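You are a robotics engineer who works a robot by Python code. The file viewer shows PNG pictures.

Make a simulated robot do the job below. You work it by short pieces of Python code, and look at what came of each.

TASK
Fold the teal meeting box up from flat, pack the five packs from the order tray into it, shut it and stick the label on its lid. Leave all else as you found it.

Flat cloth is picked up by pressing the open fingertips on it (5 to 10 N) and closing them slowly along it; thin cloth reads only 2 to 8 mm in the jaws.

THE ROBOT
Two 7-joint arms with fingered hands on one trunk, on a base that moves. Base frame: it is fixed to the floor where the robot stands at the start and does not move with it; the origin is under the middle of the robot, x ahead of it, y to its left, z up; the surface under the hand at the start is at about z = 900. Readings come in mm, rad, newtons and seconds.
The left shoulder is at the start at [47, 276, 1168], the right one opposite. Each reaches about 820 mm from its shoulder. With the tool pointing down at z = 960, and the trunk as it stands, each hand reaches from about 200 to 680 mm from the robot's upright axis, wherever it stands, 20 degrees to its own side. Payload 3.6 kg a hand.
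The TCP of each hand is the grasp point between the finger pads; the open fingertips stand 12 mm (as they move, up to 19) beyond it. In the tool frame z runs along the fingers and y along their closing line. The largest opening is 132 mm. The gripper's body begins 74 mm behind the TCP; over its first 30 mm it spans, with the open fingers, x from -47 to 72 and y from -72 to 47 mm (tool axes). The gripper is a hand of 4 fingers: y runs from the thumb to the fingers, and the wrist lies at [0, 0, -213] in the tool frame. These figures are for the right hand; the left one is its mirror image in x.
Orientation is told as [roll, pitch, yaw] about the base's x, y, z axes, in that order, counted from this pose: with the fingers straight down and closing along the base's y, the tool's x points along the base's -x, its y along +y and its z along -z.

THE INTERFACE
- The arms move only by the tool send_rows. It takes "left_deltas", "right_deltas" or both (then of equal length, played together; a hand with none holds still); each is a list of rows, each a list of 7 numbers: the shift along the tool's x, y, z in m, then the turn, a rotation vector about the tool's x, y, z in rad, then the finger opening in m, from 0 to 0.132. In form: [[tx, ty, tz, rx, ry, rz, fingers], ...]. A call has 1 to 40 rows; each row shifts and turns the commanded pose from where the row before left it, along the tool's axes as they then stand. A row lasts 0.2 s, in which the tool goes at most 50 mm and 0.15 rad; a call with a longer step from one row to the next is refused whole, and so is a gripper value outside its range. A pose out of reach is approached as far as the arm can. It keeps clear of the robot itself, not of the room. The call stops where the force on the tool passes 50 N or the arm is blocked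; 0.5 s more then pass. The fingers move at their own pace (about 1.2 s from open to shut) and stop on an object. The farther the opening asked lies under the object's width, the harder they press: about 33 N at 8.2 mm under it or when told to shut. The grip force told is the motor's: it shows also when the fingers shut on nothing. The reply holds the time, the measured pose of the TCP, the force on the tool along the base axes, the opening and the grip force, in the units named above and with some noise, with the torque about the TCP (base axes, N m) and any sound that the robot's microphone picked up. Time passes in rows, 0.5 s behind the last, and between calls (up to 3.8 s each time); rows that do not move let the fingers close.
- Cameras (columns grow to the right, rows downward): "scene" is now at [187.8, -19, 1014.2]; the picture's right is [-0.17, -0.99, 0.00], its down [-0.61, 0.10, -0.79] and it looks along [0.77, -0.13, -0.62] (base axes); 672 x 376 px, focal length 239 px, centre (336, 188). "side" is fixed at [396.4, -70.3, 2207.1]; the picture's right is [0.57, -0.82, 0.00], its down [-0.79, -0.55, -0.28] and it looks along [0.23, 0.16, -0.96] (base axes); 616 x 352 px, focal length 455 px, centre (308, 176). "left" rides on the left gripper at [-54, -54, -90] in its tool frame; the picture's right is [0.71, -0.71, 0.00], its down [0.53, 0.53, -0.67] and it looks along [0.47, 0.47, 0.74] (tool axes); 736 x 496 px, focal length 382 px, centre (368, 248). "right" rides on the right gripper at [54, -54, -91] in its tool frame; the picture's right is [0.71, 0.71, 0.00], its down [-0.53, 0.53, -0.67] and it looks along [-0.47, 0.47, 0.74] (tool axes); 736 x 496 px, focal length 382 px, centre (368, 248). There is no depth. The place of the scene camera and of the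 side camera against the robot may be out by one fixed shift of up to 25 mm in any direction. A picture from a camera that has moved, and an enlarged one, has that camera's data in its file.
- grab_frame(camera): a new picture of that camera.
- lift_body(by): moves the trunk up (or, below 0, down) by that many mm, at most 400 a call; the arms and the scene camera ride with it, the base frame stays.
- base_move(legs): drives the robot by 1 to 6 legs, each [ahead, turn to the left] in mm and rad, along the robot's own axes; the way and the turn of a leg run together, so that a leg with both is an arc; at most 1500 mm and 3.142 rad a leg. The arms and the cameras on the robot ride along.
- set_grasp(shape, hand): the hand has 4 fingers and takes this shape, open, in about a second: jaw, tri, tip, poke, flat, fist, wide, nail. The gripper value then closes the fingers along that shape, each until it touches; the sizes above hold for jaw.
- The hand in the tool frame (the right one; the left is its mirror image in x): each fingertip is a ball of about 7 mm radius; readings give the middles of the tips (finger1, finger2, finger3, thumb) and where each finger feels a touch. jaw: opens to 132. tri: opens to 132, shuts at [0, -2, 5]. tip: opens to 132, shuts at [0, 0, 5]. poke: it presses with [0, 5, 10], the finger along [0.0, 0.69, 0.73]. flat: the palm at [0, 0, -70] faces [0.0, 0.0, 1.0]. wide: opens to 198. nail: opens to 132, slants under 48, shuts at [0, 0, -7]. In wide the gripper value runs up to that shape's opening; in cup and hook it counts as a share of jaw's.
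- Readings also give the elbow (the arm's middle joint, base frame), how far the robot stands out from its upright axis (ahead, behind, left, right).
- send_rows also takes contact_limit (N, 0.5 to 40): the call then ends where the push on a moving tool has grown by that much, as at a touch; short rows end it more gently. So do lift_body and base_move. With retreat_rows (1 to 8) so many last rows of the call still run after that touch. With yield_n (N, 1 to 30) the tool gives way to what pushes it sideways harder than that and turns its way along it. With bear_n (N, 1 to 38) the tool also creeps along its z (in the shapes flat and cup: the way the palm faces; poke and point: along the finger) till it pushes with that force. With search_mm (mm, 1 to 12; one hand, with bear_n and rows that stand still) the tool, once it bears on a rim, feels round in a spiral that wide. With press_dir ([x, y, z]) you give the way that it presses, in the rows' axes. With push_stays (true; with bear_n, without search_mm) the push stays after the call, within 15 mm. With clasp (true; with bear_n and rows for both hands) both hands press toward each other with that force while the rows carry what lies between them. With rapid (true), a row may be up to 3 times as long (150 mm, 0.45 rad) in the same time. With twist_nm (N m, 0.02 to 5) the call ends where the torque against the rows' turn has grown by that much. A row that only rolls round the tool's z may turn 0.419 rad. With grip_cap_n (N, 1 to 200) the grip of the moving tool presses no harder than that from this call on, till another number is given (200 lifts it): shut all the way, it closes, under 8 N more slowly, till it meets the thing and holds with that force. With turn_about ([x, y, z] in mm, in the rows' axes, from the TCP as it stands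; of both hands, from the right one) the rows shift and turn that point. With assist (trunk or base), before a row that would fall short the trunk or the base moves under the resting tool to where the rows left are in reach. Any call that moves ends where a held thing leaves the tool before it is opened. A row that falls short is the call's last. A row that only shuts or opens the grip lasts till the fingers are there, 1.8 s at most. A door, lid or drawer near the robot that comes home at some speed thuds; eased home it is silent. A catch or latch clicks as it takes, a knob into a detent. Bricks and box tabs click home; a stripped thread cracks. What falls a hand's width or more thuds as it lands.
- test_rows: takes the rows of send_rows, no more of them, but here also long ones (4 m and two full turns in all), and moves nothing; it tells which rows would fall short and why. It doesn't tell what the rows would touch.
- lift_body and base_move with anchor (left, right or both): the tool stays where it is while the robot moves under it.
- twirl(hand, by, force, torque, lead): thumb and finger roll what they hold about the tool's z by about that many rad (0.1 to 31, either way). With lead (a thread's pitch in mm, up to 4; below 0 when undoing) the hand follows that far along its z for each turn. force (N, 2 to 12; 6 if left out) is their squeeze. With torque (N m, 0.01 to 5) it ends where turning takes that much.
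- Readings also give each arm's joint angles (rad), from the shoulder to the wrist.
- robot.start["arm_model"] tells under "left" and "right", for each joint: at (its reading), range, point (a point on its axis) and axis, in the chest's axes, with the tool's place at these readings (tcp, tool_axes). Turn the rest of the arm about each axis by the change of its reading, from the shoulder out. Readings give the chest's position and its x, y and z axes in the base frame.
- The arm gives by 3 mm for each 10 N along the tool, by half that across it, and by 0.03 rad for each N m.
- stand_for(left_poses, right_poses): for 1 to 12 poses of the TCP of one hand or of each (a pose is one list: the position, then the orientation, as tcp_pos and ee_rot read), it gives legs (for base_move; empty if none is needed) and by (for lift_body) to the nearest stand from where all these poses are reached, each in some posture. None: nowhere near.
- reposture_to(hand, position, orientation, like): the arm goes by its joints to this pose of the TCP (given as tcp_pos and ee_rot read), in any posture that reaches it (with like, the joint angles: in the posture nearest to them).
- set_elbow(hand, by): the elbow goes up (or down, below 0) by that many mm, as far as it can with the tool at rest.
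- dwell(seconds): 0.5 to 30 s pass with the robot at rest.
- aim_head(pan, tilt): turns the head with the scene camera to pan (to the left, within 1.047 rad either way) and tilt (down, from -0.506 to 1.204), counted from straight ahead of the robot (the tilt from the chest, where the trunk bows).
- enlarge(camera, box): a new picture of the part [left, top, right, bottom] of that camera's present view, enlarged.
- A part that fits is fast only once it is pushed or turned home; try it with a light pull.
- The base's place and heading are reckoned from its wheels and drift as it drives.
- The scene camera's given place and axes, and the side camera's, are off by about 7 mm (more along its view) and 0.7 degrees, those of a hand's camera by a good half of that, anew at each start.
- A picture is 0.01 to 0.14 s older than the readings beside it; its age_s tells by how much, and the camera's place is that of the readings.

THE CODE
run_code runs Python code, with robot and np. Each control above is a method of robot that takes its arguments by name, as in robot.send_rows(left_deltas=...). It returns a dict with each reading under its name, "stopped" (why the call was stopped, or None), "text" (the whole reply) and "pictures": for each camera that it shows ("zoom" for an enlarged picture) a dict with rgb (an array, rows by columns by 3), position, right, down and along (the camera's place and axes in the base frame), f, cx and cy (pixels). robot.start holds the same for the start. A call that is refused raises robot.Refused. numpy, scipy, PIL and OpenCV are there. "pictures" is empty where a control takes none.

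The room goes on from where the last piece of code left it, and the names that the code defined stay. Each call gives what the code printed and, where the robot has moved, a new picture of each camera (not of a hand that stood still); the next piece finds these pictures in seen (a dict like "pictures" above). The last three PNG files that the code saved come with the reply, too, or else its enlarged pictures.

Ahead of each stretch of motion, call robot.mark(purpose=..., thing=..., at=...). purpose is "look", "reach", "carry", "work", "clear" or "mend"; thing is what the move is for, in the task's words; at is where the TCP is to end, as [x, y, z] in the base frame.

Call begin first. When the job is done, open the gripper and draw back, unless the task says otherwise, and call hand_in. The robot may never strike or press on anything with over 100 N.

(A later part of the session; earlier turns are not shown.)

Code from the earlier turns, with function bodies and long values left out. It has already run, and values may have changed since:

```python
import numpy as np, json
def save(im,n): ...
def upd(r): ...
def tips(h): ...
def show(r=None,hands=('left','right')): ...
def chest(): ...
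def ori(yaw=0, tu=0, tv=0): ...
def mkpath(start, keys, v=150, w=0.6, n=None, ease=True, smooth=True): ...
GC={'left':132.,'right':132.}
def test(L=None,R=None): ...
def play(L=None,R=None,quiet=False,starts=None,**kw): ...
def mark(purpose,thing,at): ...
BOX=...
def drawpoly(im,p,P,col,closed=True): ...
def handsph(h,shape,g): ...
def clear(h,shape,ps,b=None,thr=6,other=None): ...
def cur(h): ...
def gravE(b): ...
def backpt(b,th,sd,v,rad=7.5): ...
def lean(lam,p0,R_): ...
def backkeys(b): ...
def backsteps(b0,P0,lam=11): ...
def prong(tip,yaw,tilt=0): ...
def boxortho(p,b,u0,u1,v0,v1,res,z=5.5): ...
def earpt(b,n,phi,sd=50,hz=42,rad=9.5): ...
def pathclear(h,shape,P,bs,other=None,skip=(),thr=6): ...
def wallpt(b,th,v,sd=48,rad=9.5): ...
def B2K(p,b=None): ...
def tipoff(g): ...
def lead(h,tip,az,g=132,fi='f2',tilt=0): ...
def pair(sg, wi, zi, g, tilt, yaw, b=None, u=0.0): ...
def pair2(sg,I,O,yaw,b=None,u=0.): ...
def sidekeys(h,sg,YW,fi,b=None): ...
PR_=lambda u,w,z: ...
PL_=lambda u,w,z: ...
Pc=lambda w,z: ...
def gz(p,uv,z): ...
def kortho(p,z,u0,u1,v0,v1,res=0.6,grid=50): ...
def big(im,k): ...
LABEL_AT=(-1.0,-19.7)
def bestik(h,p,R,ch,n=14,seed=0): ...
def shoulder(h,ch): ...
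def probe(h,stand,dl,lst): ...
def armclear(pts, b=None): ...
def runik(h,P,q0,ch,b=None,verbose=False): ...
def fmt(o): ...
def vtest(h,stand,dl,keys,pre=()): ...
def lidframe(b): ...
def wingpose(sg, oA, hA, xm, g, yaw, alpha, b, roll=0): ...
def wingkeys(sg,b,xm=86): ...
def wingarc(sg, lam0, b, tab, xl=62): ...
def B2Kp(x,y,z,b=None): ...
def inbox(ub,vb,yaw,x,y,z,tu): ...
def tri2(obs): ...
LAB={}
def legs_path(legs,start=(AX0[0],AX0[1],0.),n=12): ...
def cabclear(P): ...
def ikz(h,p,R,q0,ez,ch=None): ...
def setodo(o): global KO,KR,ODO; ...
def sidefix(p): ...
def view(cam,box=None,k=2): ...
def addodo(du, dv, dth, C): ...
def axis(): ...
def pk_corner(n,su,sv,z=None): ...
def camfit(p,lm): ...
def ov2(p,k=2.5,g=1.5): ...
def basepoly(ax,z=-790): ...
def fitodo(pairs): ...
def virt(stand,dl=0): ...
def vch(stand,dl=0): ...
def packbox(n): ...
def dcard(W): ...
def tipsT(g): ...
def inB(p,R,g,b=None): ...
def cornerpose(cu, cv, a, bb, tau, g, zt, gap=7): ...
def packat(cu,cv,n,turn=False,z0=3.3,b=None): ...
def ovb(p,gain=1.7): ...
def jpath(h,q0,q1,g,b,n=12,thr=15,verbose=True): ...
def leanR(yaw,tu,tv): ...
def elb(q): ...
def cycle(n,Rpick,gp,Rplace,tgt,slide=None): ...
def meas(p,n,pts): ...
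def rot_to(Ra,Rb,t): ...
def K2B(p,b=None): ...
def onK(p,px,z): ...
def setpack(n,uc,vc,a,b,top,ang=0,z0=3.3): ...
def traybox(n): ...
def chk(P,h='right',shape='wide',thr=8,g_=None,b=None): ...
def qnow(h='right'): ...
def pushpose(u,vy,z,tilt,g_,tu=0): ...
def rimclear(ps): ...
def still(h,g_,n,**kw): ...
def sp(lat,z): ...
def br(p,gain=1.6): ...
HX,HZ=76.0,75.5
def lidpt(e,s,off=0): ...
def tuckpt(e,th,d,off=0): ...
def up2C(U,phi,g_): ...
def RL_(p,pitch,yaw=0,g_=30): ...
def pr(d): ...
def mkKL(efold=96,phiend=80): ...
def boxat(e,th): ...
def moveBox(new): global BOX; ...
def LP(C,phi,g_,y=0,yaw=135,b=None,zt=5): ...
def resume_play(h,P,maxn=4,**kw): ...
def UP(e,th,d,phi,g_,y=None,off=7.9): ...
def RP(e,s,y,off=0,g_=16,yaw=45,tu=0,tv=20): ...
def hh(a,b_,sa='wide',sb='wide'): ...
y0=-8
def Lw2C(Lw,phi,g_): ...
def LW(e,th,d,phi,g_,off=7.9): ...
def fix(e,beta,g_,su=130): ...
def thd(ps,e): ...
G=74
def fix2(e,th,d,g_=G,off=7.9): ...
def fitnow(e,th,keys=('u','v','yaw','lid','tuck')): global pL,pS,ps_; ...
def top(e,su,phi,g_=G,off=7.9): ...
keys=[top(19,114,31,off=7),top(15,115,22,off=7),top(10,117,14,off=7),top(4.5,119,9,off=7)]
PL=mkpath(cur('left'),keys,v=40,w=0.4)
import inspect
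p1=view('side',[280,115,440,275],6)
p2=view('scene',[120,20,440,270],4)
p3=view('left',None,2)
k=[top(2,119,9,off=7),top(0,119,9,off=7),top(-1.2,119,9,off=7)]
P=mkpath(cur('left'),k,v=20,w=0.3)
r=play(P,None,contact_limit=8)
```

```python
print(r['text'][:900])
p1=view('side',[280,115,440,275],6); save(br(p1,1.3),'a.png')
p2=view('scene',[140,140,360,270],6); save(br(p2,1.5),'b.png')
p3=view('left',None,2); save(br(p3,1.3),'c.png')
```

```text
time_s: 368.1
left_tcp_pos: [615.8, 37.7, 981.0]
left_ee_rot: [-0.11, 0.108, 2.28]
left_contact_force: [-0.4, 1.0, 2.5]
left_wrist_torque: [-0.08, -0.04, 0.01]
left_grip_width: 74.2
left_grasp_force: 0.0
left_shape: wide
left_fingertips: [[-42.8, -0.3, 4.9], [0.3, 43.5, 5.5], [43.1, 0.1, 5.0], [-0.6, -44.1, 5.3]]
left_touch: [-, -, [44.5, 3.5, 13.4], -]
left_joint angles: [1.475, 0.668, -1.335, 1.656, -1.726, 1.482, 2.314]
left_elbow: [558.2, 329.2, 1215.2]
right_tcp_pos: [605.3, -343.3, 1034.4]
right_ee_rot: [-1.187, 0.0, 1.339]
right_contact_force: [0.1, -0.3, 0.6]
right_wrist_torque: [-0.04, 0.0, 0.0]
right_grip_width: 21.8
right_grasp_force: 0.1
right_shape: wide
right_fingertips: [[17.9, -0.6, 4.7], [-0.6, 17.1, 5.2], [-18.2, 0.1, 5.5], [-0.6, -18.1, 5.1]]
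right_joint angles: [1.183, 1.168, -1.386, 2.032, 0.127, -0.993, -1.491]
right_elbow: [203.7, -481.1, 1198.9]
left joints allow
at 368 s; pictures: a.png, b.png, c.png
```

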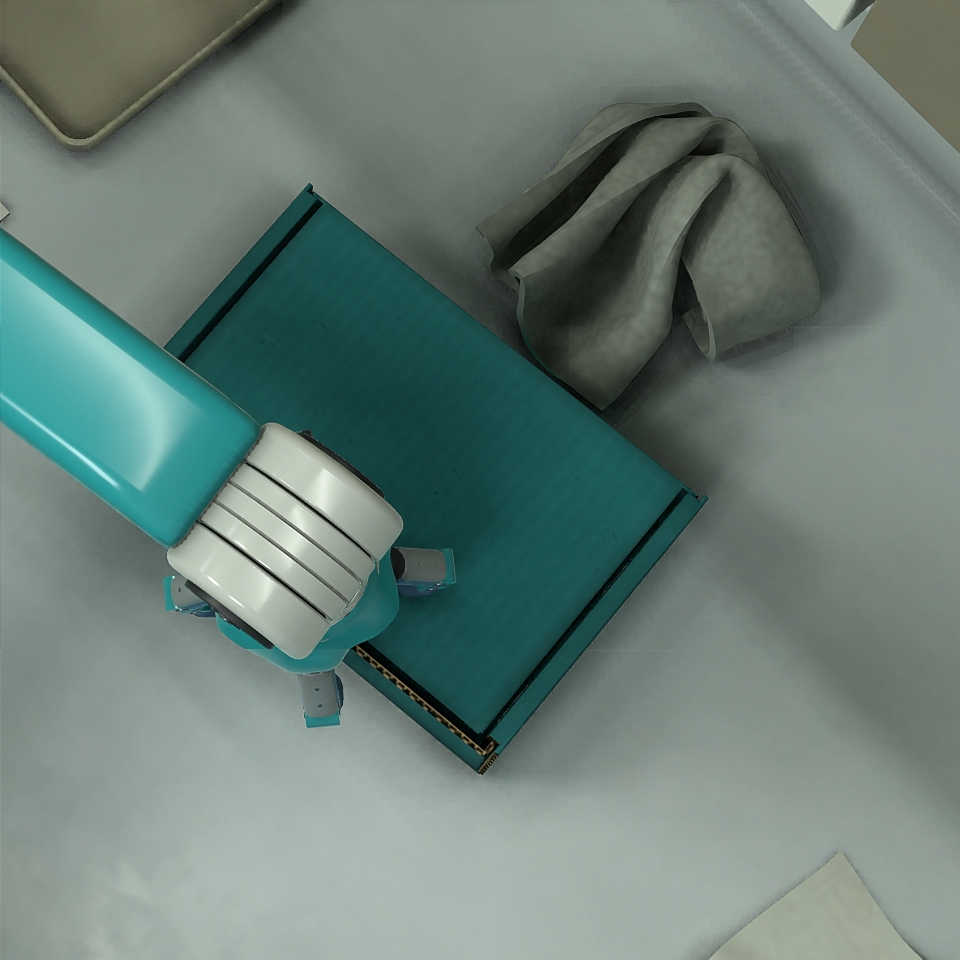

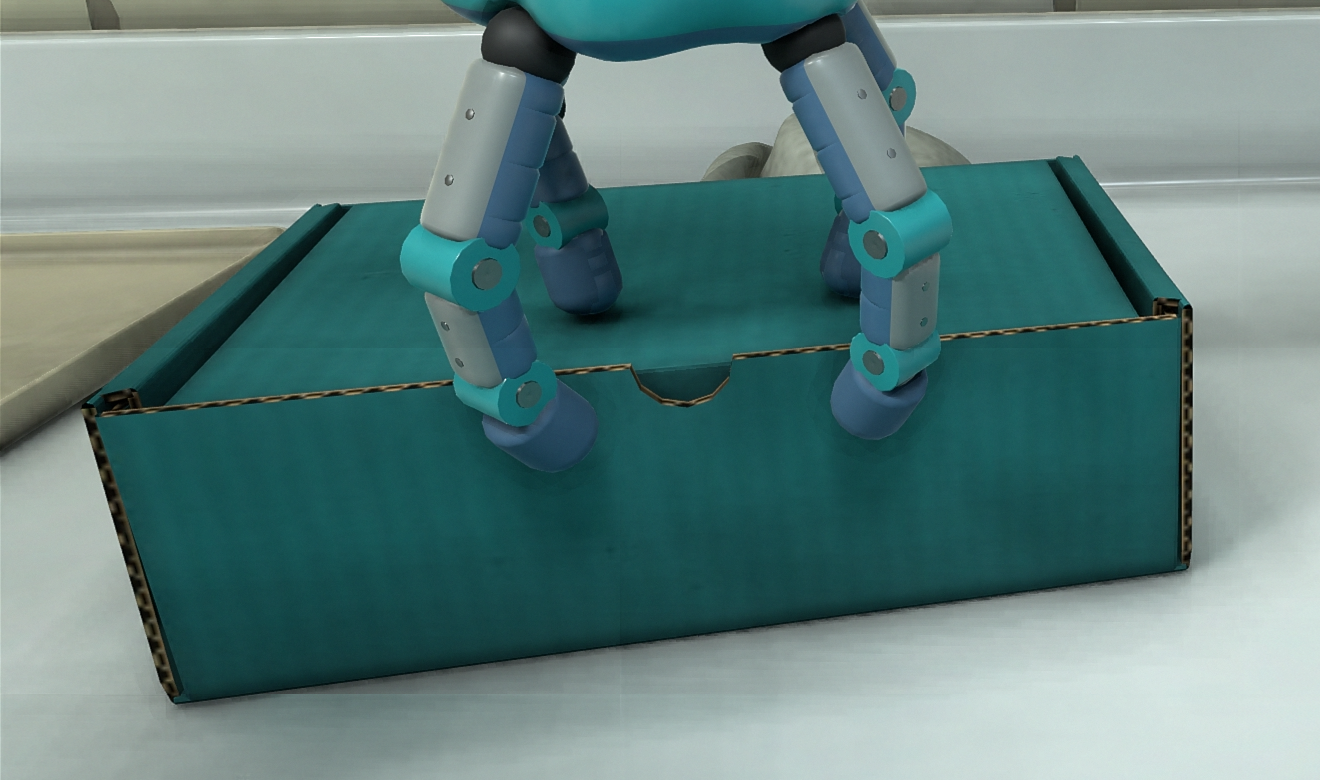

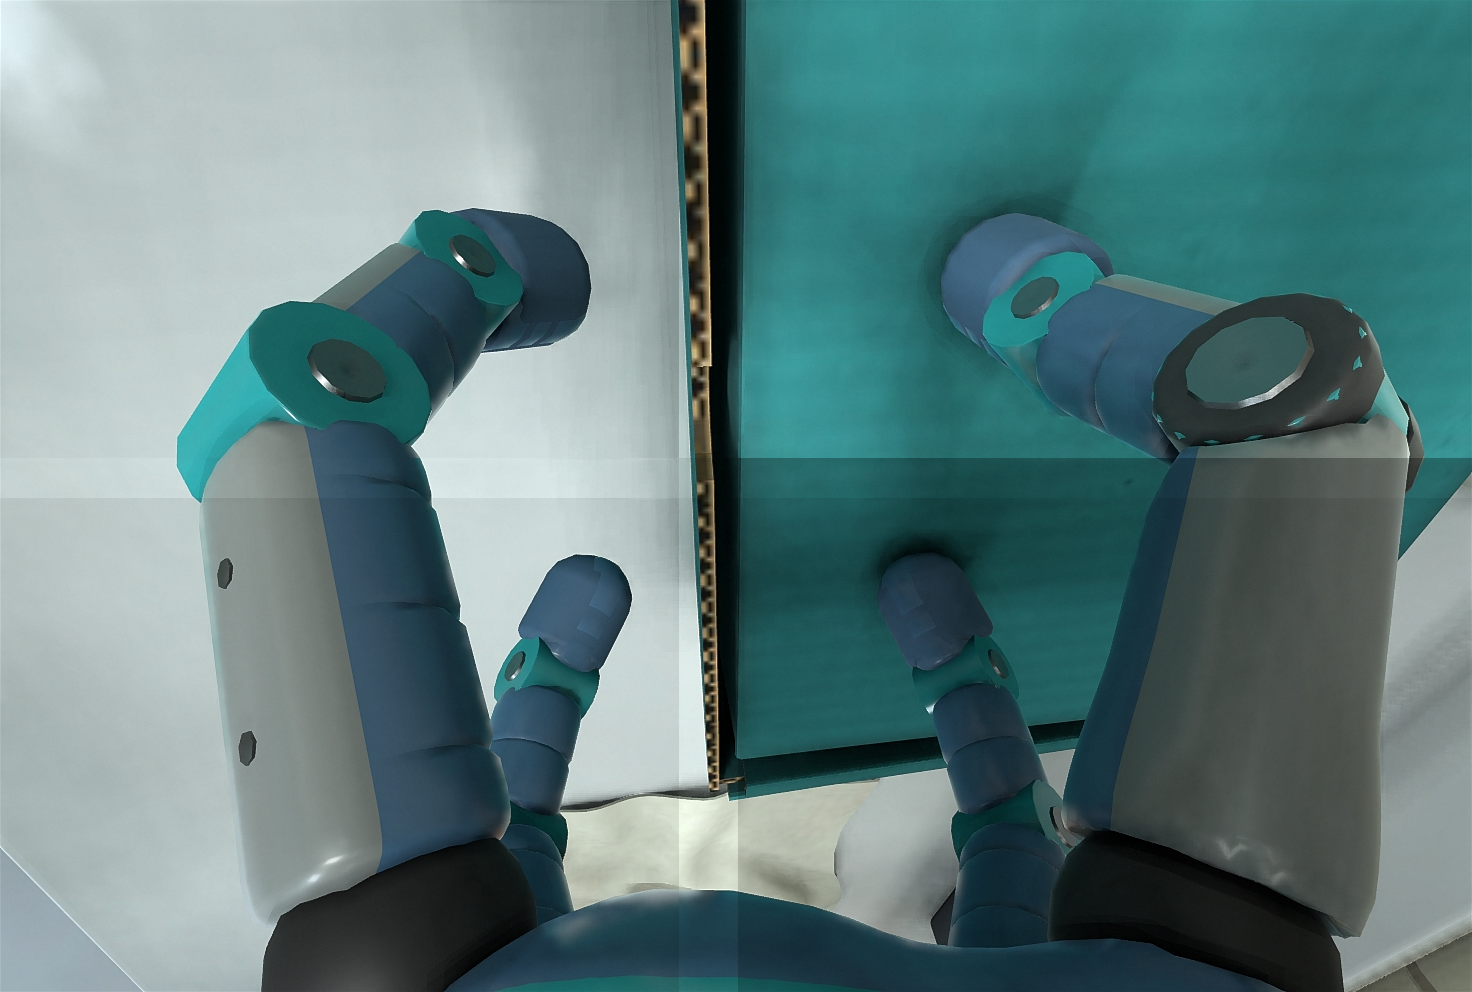

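```python
p,R_,g_=cur('left')
k=[(p+np.array([1,0,16.]),R_,g_)]
P=mkpath(cur('left'),k,v=30,w=0.3)
mark('clear','lid of the meeting box',k[-1][0])
r=play(P,None)
p2=view('scene',[140,140,360,270],6); save(br(p2,1.5),'b.png')
```

```text
t 369.3 stopped: None
  > left joints allow a turn about the tool's z of: [5.236, -0.698]
L p [122.4  72.   96.4] z [ 0.15  0.03 -0.99] y [-0.58 -0.81 -0.11] F [-0.4  0.3 -0.3] g 74.2 0.1 wide q [ 1.5   0.68 -1.32  1.66 -1.7   1.51  2.31] elb [ -5. 339. 323.]
   tips [[88.9, 97.5, 87.1], [98.4, 36.8, 86.1], [158.6, 46.8, 95.9], [148.1, 108.3, 96.1]]
at 369 s; pictures: scene, left, side, b.png
```

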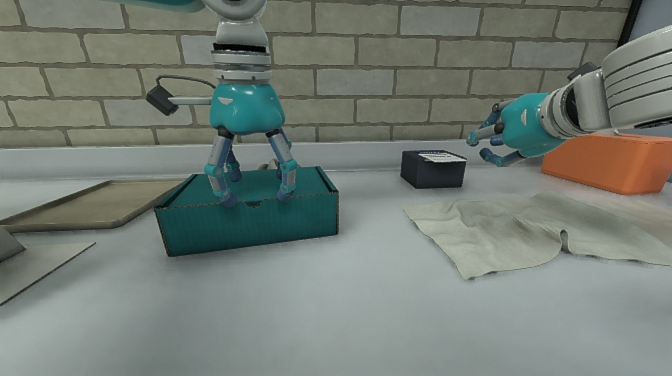

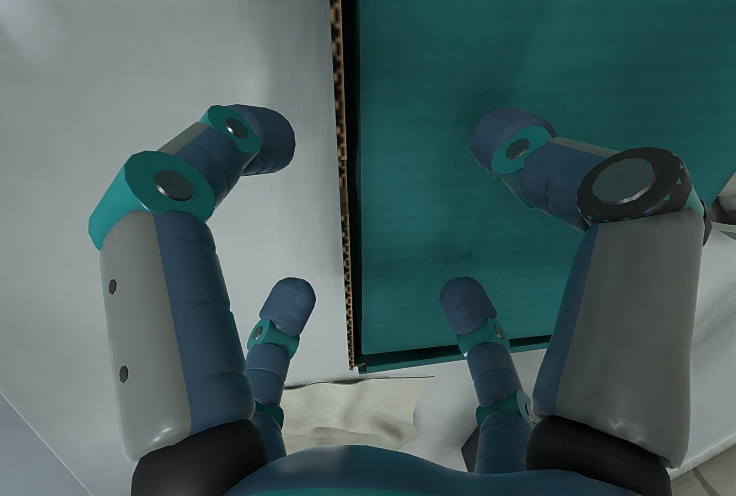

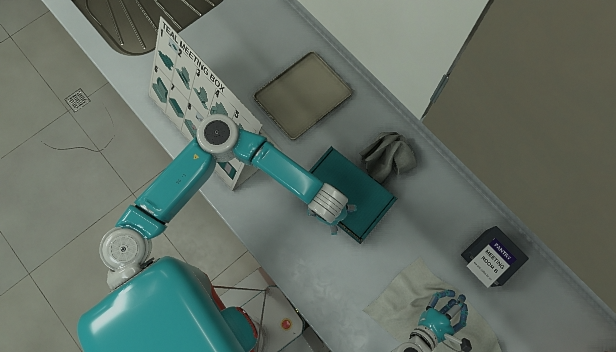

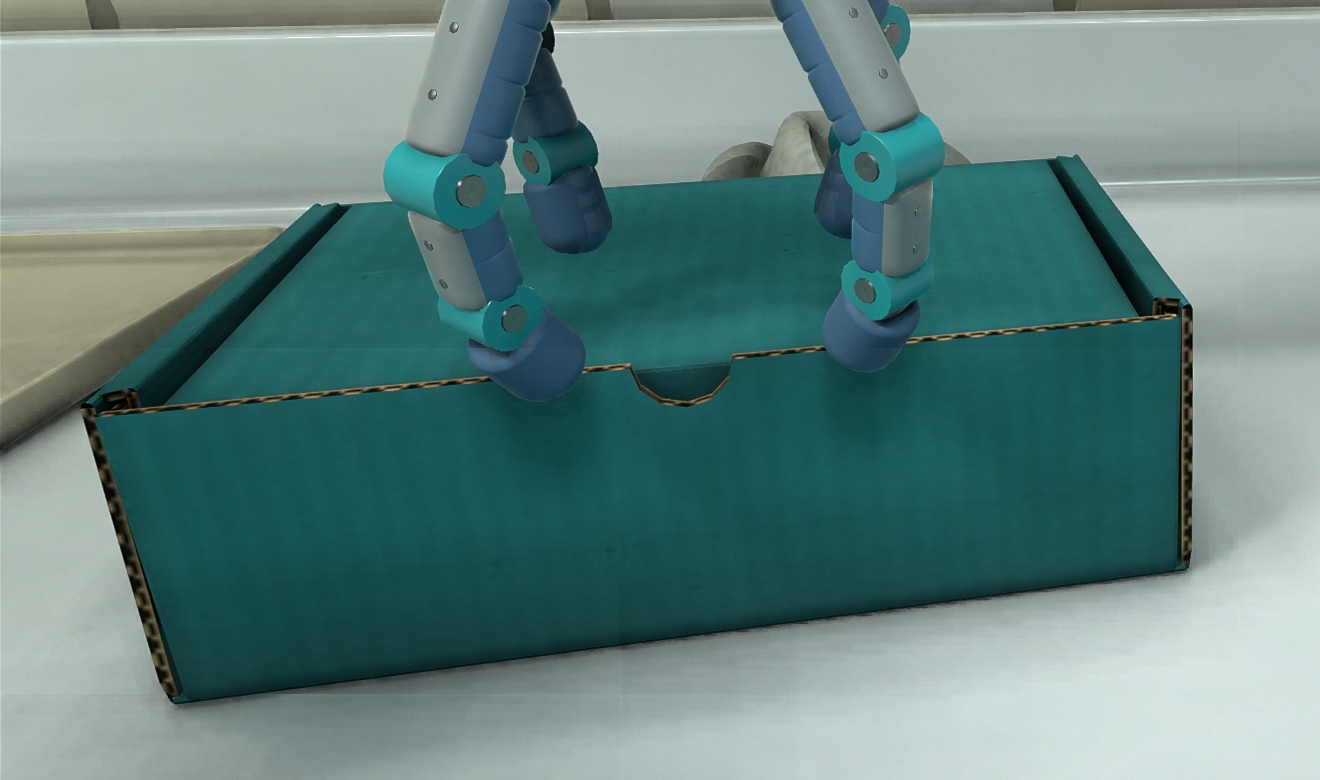

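```python
BOX['lid']=91.2; BOX['tuck']=89
p1=view('side',[445,212,545,300],8); save(br(p1,1.2),'a.png')
p2=view('right',None,2); save(br(p2,1.2),'b.png')
p3=view('side',[140,10,280,200],5); save(br(p3,1.1),'c.png')
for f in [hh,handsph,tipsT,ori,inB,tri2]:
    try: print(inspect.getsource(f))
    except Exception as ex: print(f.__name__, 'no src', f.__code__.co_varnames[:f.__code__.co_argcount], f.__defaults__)
print(LABEL_AT)
```

```text
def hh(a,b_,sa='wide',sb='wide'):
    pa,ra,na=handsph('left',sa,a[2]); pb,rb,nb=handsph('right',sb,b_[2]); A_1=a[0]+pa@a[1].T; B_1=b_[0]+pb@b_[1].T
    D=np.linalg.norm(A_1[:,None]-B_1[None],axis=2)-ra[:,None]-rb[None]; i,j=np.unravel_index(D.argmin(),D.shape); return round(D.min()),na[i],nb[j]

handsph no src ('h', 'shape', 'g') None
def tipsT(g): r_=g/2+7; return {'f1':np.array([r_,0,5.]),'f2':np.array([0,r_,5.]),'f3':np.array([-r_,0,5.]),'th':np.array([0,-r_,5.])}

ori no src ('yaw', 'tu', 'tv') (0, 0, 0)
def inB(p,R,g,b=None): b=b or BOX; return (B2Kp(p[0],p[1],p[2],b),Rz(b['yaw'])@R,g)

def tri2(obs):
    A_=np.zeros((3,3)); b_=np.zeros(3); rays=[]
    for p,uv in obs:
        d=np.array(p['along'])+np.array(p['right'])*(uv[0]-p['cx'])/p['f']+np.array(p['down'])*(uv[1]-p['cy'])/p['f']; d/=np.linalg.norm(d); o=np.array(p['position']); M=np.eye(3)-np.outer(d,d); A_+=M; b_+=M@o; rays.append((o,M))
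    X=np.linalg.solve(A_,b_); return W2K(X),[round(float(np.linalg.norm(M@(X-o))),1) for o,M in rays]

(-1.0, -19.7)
at 369 s; pictures: a.png, b.png, c.png
```

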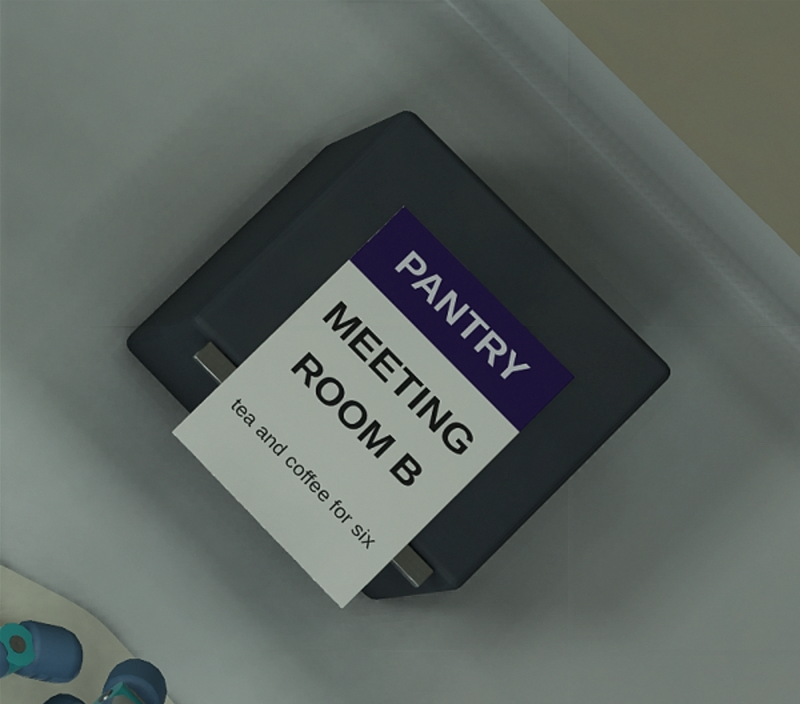

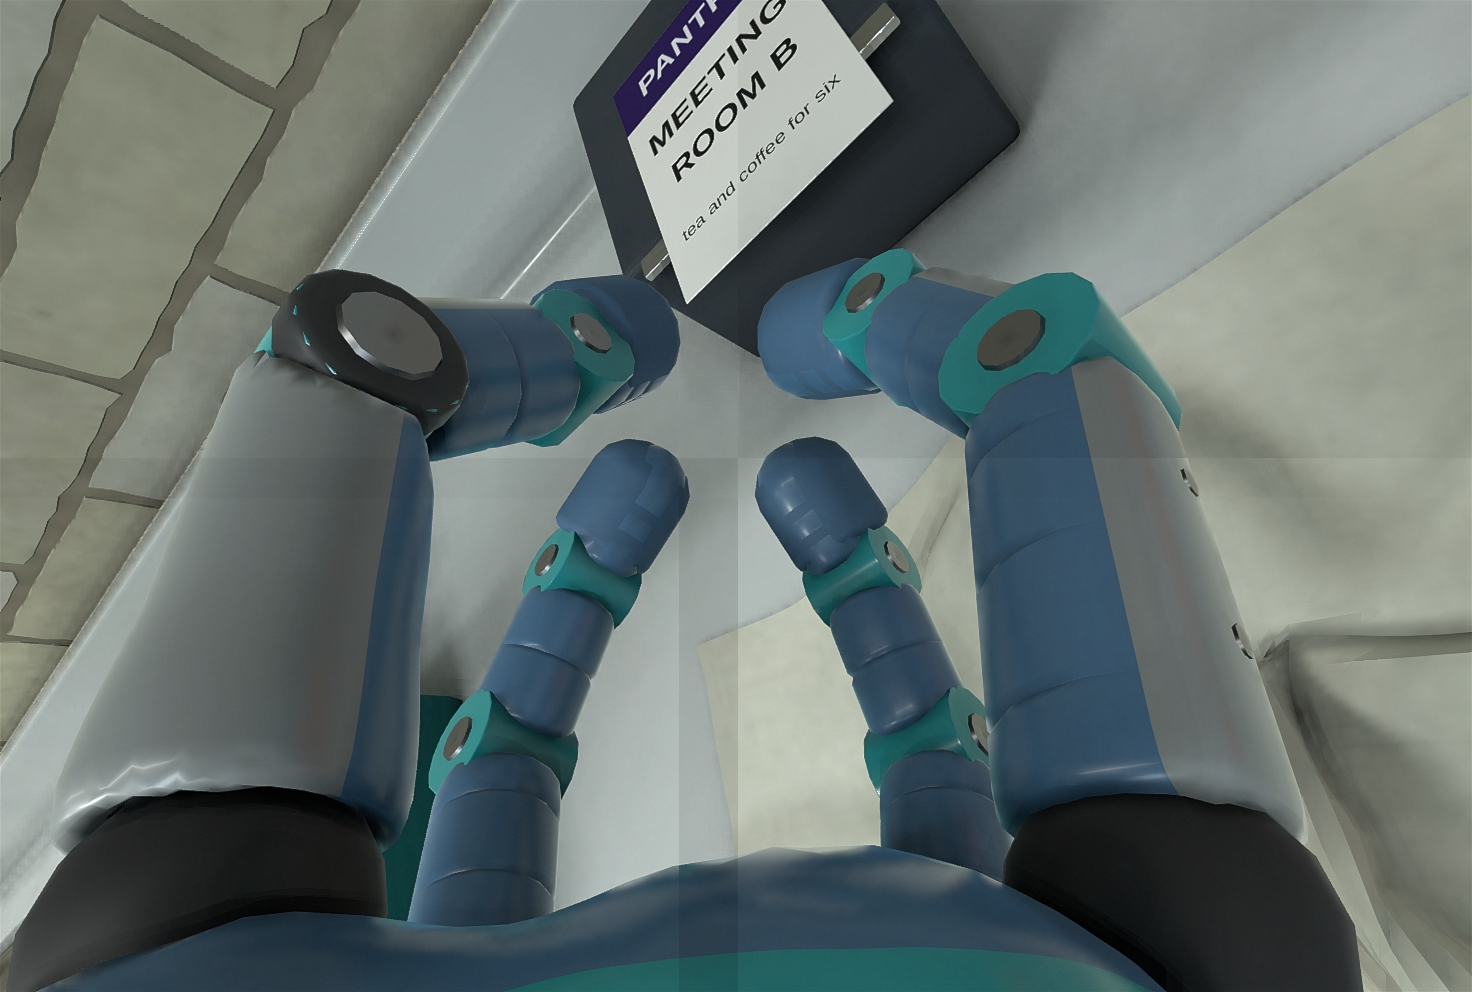

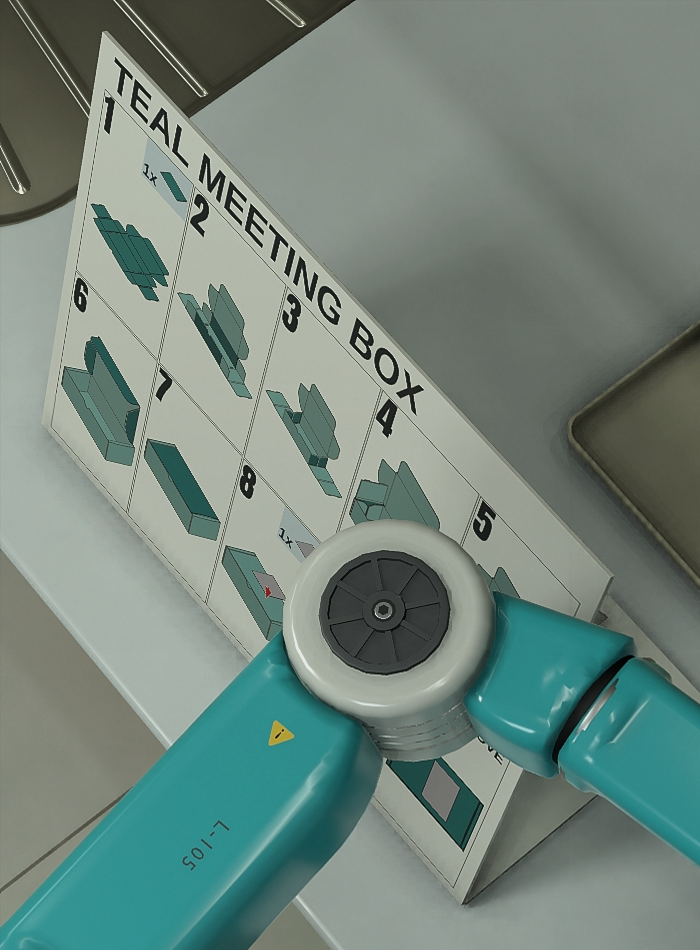

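```python
for sh,g_ in [('tip',30),('tip',0)]:
    pa,ra,na=handsph('right',sh,g_)
    for pit in [8,12,16,20]:
        p,R_,_=RL_((303,-309,75.5),pit,0,g_)
        A_1=p+pa@R_.T; lo=A_1[:,2]-ra; i=lo.argmin()
        print(sh,g_,pit,'lowest',round(lo[i],1),na[i],np.round(A_1[i]))
pa,ra,na=handsph('right','tip',30)
for a_,b_,c_ in zip(pa,ra,na): print(c_,np.round(a_),b_)
```

```text
tip 30 8 lowest 27.1 f2m [ 262. -309.   38.]
tip 30 12 lowest 30.0 f2m [ 260. -309.   41.]
tip 30 16 lowest 33.1 f2m [ 257. -309.   44.]
tip 30 20 lowest 36.4 f2m [ 255. -309.   47.]
tip 0 8 lowest 36.4 f2m [ 266. -309.   47.]
tip 0 12 lowest 39.1 f2m [ 264. -309.   50.]
tip 0 16 lowest 41.9 f2m [ 262. -309.   53.]
tip 0 20 lowest 44.8 f2m [ 261. -309.   56.]
f1p [ 36.   0. -75.] 11.0
f1p [ 42.   0. -70.] 10.000000000000002
f1p [ 47.   0. -64.] 10.0
f1p [ 53.   0. -59.] 10.0
f1p [ 59.   0. -54.] 10.0
f1p [ 64.   0. -48.] 10.0
f1m [ 70.   0. -43.] 11.0
f1m [ 73.   0. -40.] 9.666666666666668
f1m [ 76.   0. -37.] 9.333333333333334
f1m [ 79.   0. -34.] 9.0
f1m [ 82.   0. -30.] 8.666666666666668
f1m [ 85.   0. -27.] 8.333333333333334
f1d [ 88.   0. -24.] 9.0
f1d [ 89.   0. -22.] 8.883333333333333
f1d [ 91.   0. -19.] 8.766666666666667
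f1d [ 92.   0. -16.] 8.65
f1d [ 93.   0. -14.] 8.533333333333333
f1d [ 95.   0. -12.] 8.416666666666668
f1T [96.  0. -9.] 8.3
f2p [  0.  36. -75.] 11.0
f2p [  0.  37. -68.] 10.000000000000002
f2p [  0.  38. -62.] 10.0
f2p [  0.  39. -55.] 10.0
f2p [  0.  40. -48.] 10.0
f2p [  0.  42. -42.] 10.0
f2m [  0.  43. -35.] 11.0
f2m [  0.  41. -31.] 9.666666666666668
f2m [  0.  40. -27.] 9.333333333333334
f2m [  0.  38. -23.] 9.0
f2m [  0.  36. -19.] 8.666666666666668
f2m [  0.  35. -15.] 8.333333333333334
f2d [  0.  33. -10.] 9.0
f2d [ 0. 31. -8.] 8.883333333333333
f2d [ 0. 29. -5.] 8.766666666666667
f2d [ 0. 28. -3.] 8.65
f2d [ 0. 26. -0.] 8.533333333333333
f2d [ 0. 24.  2.] 8.416666666666668
f2T [ 0. 22.  5.] 8.3
f3p [-36.   0. -75.] 11.0
f3p [-42.   0. -70.] 10.000000000000002
f3p [-47.   0. -64.] 10.0
f3p [-53.   0. -59.] 10.0
f3p [-59.   0. -54.] 10.0
f3p [-64.   0. -48.] 10.0
f3m [-70.   0. -43.] 11.0
f3m [-73.   0. -40.] 9.666666666666668
f3m [-76.   0. -37.] 9.333333333333334
f3m [-79.   0. -34.] 9.0
f3m [-82.   0. -30.] 8.666666666666668
f3m [-85.   0. -27.] 8.333333333333334
f3d [-88.   0. -24.] 9.0
f3d [-89.   0. -22.] 8.883333333333333
f3d [-91.   0. -19.] 8.766666666666667
f3d [-92.   0. -16.] 8.65
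f3d [-93.   0. -14.] 8.533333333333333
f3d [-95.   0. -12.] 8.416666666666668
f3T [-96.   0.  -9.] 8.3
thp [  0. -36. -75.] 11.0
thp [  0. -37. -68.] 10.000000000000002
thp [  0. -38. -62.] 10.0
thp [  0. -39. -55.] 10.0
thp [  0. -40. -48.] 10.0
thp [  0. -42. -42.] 10.0
thm [  0. -43. -35.] 11.0
thm [  0. -41. -31.] 9.666666666666668
thm [  0. -40. -27.] 9.333333333333334
thm [  0. -38. -23.] 9.0
thm [  0. -36. -19.] 8.666666666666668
thm [  0. -35. -15.] 8.333333333333334
thd [  0. -33. -10.] 9.0
thd [  0. -31.  -8.] 8.883333333333333
thd [  0. -29.  -5.] 8.766666666666667
thd [  0. -28.  -3.] 8.65
thd [  0. -26.  -0.] 8.533333333333333
thd [  0. -24.   2.] 8.416666666666668
thT [  0. -22.   5.] 8.3
palm [ 28.   0. -90.] 19.0
palm [  28.    0. -105.] 19.0
palm [ 20.  20. -90.] 19.0
palm [  20.   20. -105.] 19.0
palm [  0.  28. -90.] 19.0
palm [   0.   28. -105.] 19.0
palm [-20.  20. -90.] 19.0
palm [ -20.   20. -105.] 19.0
palm [-28.   0. -90.] 19.0
palm [ -28.    0. -105.] 19.0
palm [-20. -20. -90.] 19.0
palm [ -20.  -20. -105.] 19.0
palm [ -0. -28. -90.] 19.0
palm [  -0.  -28. -105.] 19.0
palm [ 20. -20. -90.] 19.0
palm [  20.  -20. -105.] 19.0
wrist [   0.    0. -125.] 36.0
wrist [   0.    0. -145.] 34.0
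wrist [   0.    0. -165.] 34.0
wrist [   0.    0. -190.] 38.0
wrist [   0.    0. -213.] 46.0
cam [ 59. -59. -99.] 21.0
cam [  40.  -40. -103.] 10.0
cable [  48.  -48. -122.] 8.0
at 369 s; pictures: none, as the robot has not moved
```

```python
def RT_(c,pitch,yaw=0,g_=30):
    p,R_,g_=RL_(c,pitch,yaw,g_); return (p-R_@np.array([0,0,5.]),R_,g_)
# label laying pose of the right hand and pressing poses of the left
def RBx(xb,yb,z,pitch,g_=0,dy=0): return RT_(B2Kp(xb,yb,z),pitch,BOX['yaw']+dy,g_)
def LPr(xb,yb,z,g_=50,yaw=135,phi=0,tv=0):
    R_=ori(yaw,phi,tv); return inB(np.array([xb,yb,z])-R_@np.array([0,0,5.]),R_,g_)
print(B2Kp(0,0,0), B2Kp(-48,-19.7,95))
rl=RBx(-48,-19.7,95,32)
for xb in [20,30,35]:
  for g_ in [30,44]:
    lp=LPr(xb,-19.7,84,g_); print(xb,g_,hh(lp,rl,'wide','tip'))
for w_ in [(35,60,150),(35,90,150),(35,110,130),(30,80,170)]:
    lw=LPr(*w_,44); print(w_,hh(lw,RBx(-40,-19.7,150,30),'wide','tip'),hh(lw,rl,'wide','tip'))
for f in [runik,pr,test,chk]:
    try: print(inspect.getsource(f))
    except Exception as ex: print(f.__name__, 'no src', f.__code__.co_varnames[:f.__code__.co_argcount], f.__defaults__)
```

```text
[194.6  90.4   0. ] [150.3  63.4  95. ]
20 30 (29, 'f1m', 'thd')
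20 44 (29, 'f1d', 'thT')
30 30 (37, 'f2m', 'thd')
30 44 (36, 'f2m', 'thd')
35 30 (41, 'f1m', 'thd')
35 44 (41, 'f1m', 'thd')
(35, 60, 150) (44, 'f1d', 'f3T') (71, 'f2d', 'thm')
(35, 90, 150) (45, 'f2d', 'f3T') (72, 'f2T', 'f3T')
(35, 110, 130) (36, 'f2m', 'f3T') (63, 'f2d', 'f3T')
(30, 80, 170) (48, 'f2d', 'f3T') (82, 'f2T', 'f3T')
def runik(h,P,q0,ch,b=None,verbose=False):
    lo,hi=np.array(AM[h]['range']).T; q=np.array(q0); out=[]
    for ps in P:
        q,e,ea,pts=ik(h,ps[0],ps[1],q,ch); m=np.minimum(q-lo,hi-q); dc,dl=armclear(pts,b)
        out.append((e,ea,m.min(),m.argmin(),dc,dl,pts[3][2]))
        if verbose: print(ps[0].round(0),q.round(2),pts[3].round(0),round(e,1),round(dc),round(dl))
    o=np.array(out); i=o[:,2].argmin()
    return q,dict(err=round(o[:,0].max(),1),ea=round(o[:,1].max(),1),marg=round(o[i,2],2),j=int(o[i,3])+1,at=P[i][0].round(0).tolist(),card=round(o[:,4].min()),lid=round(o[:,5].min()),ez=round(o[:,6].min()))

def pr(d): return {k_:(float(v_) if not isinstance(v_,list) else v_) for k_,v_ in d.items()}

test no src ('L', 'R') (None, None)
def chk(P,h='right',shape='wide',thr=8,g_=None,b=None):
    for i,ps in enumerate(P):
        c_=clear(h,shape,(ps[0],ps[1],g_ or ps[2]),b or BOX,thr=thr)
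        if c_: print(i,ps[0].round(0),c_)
at 369 s; pictures: none, as the robot has not moved
```

```python
pre=RT_((280,-309,77),13,0,26)
mark('reach','label',pre[0])
r=robot.set_grasp(shape='tip',hand='right'); upd(r); GC['right']=132; show(r,('right',))
kR=[RT_((232,-306,112),19,0,60),RT_((262,-309,85),15,0,30),pre]
PR=mkpath(cur('right'),kR,v=90,w=0.5)
LW=LPr(35,95,150,44)
kL=[LPr(-50,15,135,60,phi=4),LW]
PL=mkpath(cur('left'),kL,n=len(PR))
print(len(PR),len(PL))
for ps in PR:
    pa,ra,na=handsph('right','tip',ps[2]); A_1=ps[0]+pa@ps[1].T; lo=A_1[:,2]-ra; i=lo.argmin(); print(ps[0].round(0),round(ps[2]),round(lo[i]),na[i])
chk(PL,'left','wide',8)
print(pr(runik('left',PL,qnow('left'),chest(),BOX)[1]))
print(pr(runik('right',PR,qnow('right'),chest(),BOX)[1]))
print(test(PL,PR))
```

```text
t 370.2 stopped: None
R p [ 198.9 -302.5  134.3] z [ 0.93  0.   -0.37] y [-0.37 -0.   -0.93] F [-0.2 -0.7  0. ] g 124.7 0.1 tip q [ 1.18  1.17 -1.39  2.03  0.13 -0.99 -1.49] elb [-160. -529.  299.]
   tips [[192.7, -394.8, 136.2], [178.4, -302.6, 66.3], [196.3, -213.5, 135.4], [229.6, -302.2, 199.4]]
8 8
[ 202. -303.  133.] 122 59 f2T
[ 209. -304.  128.] 101 64 f2T
[ 218. -305.  121.] 80 67 f2T
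[ 228. -306.  113.] 59 66 f2d
[ 239. -308.  102.] 47 56 f2m
[ 252. -309.   90.] 34 46 f2m
[ 267. -309.   81.] 28 38 f2m
[ 275. -309.   78.] 26 35 f2m
{'err': 0.0, 'ea': 0.0, 'marg': 0.37, 'j': 6.0, 'at': [214.0, 190.0, 155.0], 'card': 32.0, 'lid': 202.0, 'ez': 330.0}
{'err': 0.0, 'ea': 0.0, 'marg': 0.5, 'j': 4.0, 'at': [202.0, -303.0, 133.0], 'card': 579.0, 'lid': 248.0, 'ez': 228.0}
TEST every row is in reach
left fingertips at the last pose, as now bent (base frame): [[706.0, 163.0, 1049.0], [701.0, 102.0, 1049.0], [763.0, 97.0, 1049.0], [768.0, 159.0, 1049.0]]
right fingertips at the last pose, as now bent (base frame): [[648.0, -457.0, 981.0], [667.0, -365.0, 908.0], [694.0, -278.0, 980.0], [698.0, -372.0, 1048.0]]
{'stopped': None, 'text': 'every row is in reach\nleft fingertips at the last pose, as now bent (base frame): [[706.0, 163.0, 1049.0], [701.0, 102.0, 1049.0], [763.0, 97.0, 1049.0], [768.0, 159.0, 1049.0]]\nright fingertips at the last pose, as now bent (base frame): [[648.0, -457.0, 981.0], [667.0, -365.0, 908.0], [694.0, -278.0, 980.0], [698.0, -372.0, 1048.0]]', 'every row is in reach': '', 'left fingertips at the last pose, as now bent (base frame)': [[706.0, 163.0, 1049.0], [701.0, 102.0, 1049.0], [763.0, 97.0, 1049.0], [768.0, 159.0, 1049.0]], 'right fingertips at the last pose, as now bent (base frame)': [[648.0, -457.0, 981.0], [667.0, -365.0, 908.0], [694.0, -278.0, 980.0], [698.0, -372.0, 1048.0]], 'pictures': {}}
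at 370 s; pictures: scene, right, side
```

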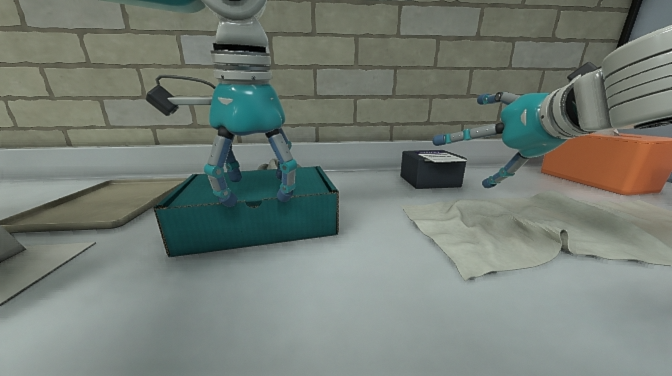

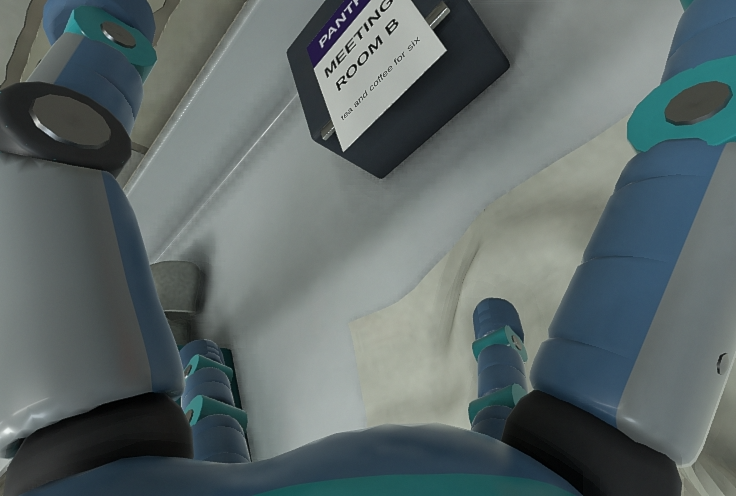

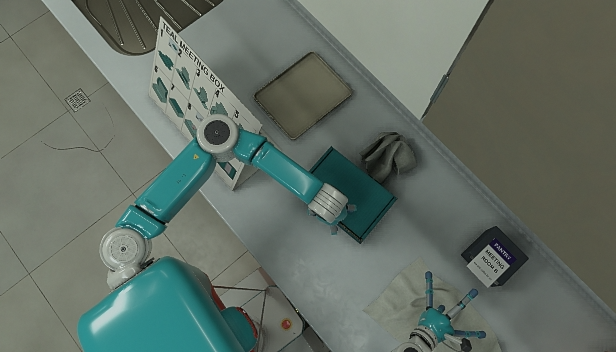

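```python
LW=LPr(35,55,160,44)
kL=[LPr(-45,8,135,60,phi=4),LW]
PL=mkpath(cur('left'),kL,n=len(PR))
d_=pr(runik('left',PL,qnow('left'),chest(),BOX)[1]); print(d_)
print(hh(LW,RBx(-40,-19.7,150,30),'wide','tip'))
if d_['card']>=38:
    r=play(PL,PR)
```

```text
{'err': 0.0, 'ea': 0.0, 'marg': 0.35, 'j': 6.0, 'at': [221.0, 150.0, 165.0], 'card': 44.0, 'lid': 200.0, 'ez': 329.0}
(45, 'f2m', 'thd')
t 372.4 stopped: None
  > left joints allow a turn about the tool's z of: [4.712, -1.222]
  > right joints allow a turn about the tool's z of: [4.538, -2.618]
L p [222.4 148.2 164.7] z [-0. -0. -1.] y [-0.59 -0.81  0.  ] F [-0.5 -0.2  0.6] g 42.5 0.1 wide q [ 1.58  0.68 -1.24  1.07 -1.5   1.66  1.73] elb [ -2. 333. 353.]
   tips [[199.7, 165.1, 160.1], [205.9, 125.5, 159.6], [244.8, 132.2, 159.7], [239.4, 172.6, 158.7]]
R p [ 273.8 -310.    79.5] z [ 0.97  0.   -0.23] y [-0.23 -0.01 -0.97] F [-0.4 -0.3  1.2] g 28.9 5.0 tip q [ 1.04  0.93 -1.35  1.61 -0.25 -0.81 -1.33] elb [-136. -489.  230.]
   tips [[265.1, -405.8, 82.8], [274.1, -309.7, 61.5], [267.8, -217.8, 80.5], [284.1, -309.7, 99.6]]
at 372 s; pictures: scene, right, left, side
```

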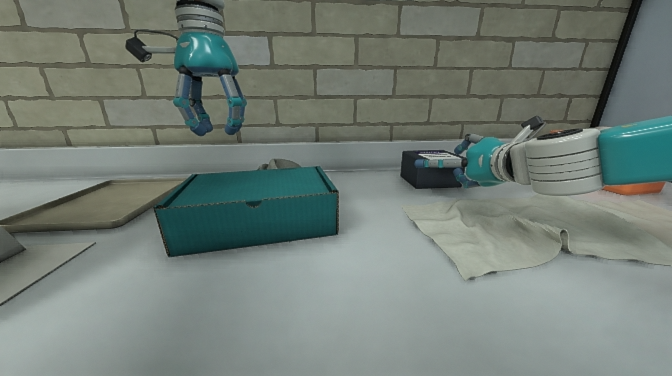

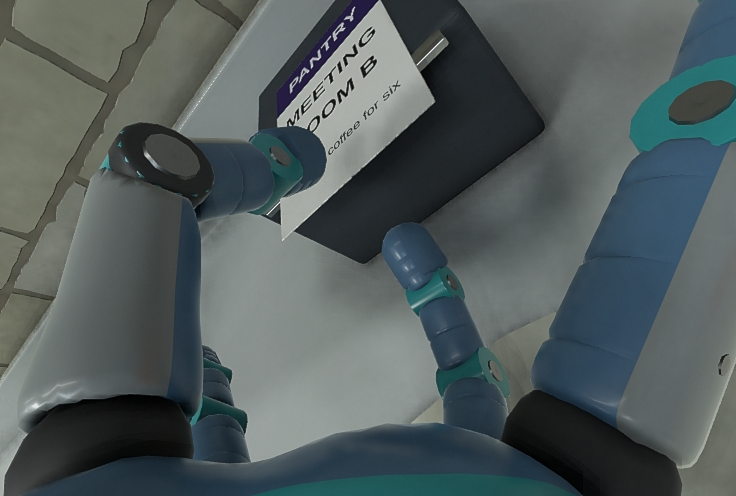

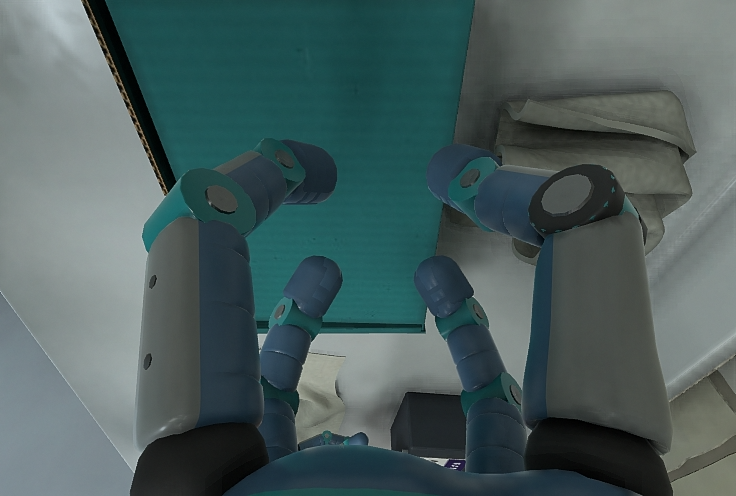

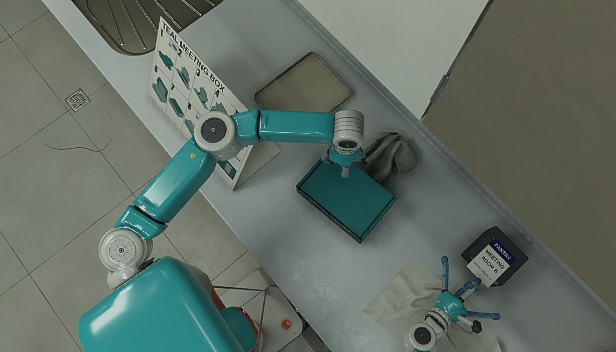

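```python
pR=view('right',None,2); pS=view('side',[425,212,545,320],8); pC=view('scene',[390,120,520,210],8)
for p_,nm in [(pR,'a.png'),(pS,'b.png'),(pC,'c.png')]:
    im=br(p_,1.4)
    drawpoly(im,p_,np.array([LAB[k_] for k_ in ['NL','NR','FR','FL']]),(255,0,0))
    save(im,nm)
show()
```

```text
L p [222.4 148.2 164.7] z [-0. -0. -1.] y [-0.59 -0.81  0.  ] F [-0.5 -0.2  0.6] g 42.5 0.1 wide q [ 1.58  0.68 -1.24  1.07 -1.5   1.66  1.73] elb [ -2. 333. 353.]
   tips [[199.7, 165.1, 160.1], [205.9, 125.5, 159.6], [244.8, 132.2, 159.7], [239.4, 172.6, 158.7]]
R p [ 273.8 -310.    79.5] z [ 0.97  0.   -0.23] y [-0.23 -0.01 -0.97] F [-0.4 -0.3  1.2] g 28.9 5.0 tip q [ 1.04  0.93 -1.35  1.61 -0.25 -0.81 -1.33] elb [-136. -489.  230.]
   tips [[265.1, -405.8, 82.8], [274.1, -309.7, 61.5], [267.8, -217.8, 80.5], [284.1, -309.7, 99.6]]
at 372 s; pictures: a.png, b.png, c.png
```

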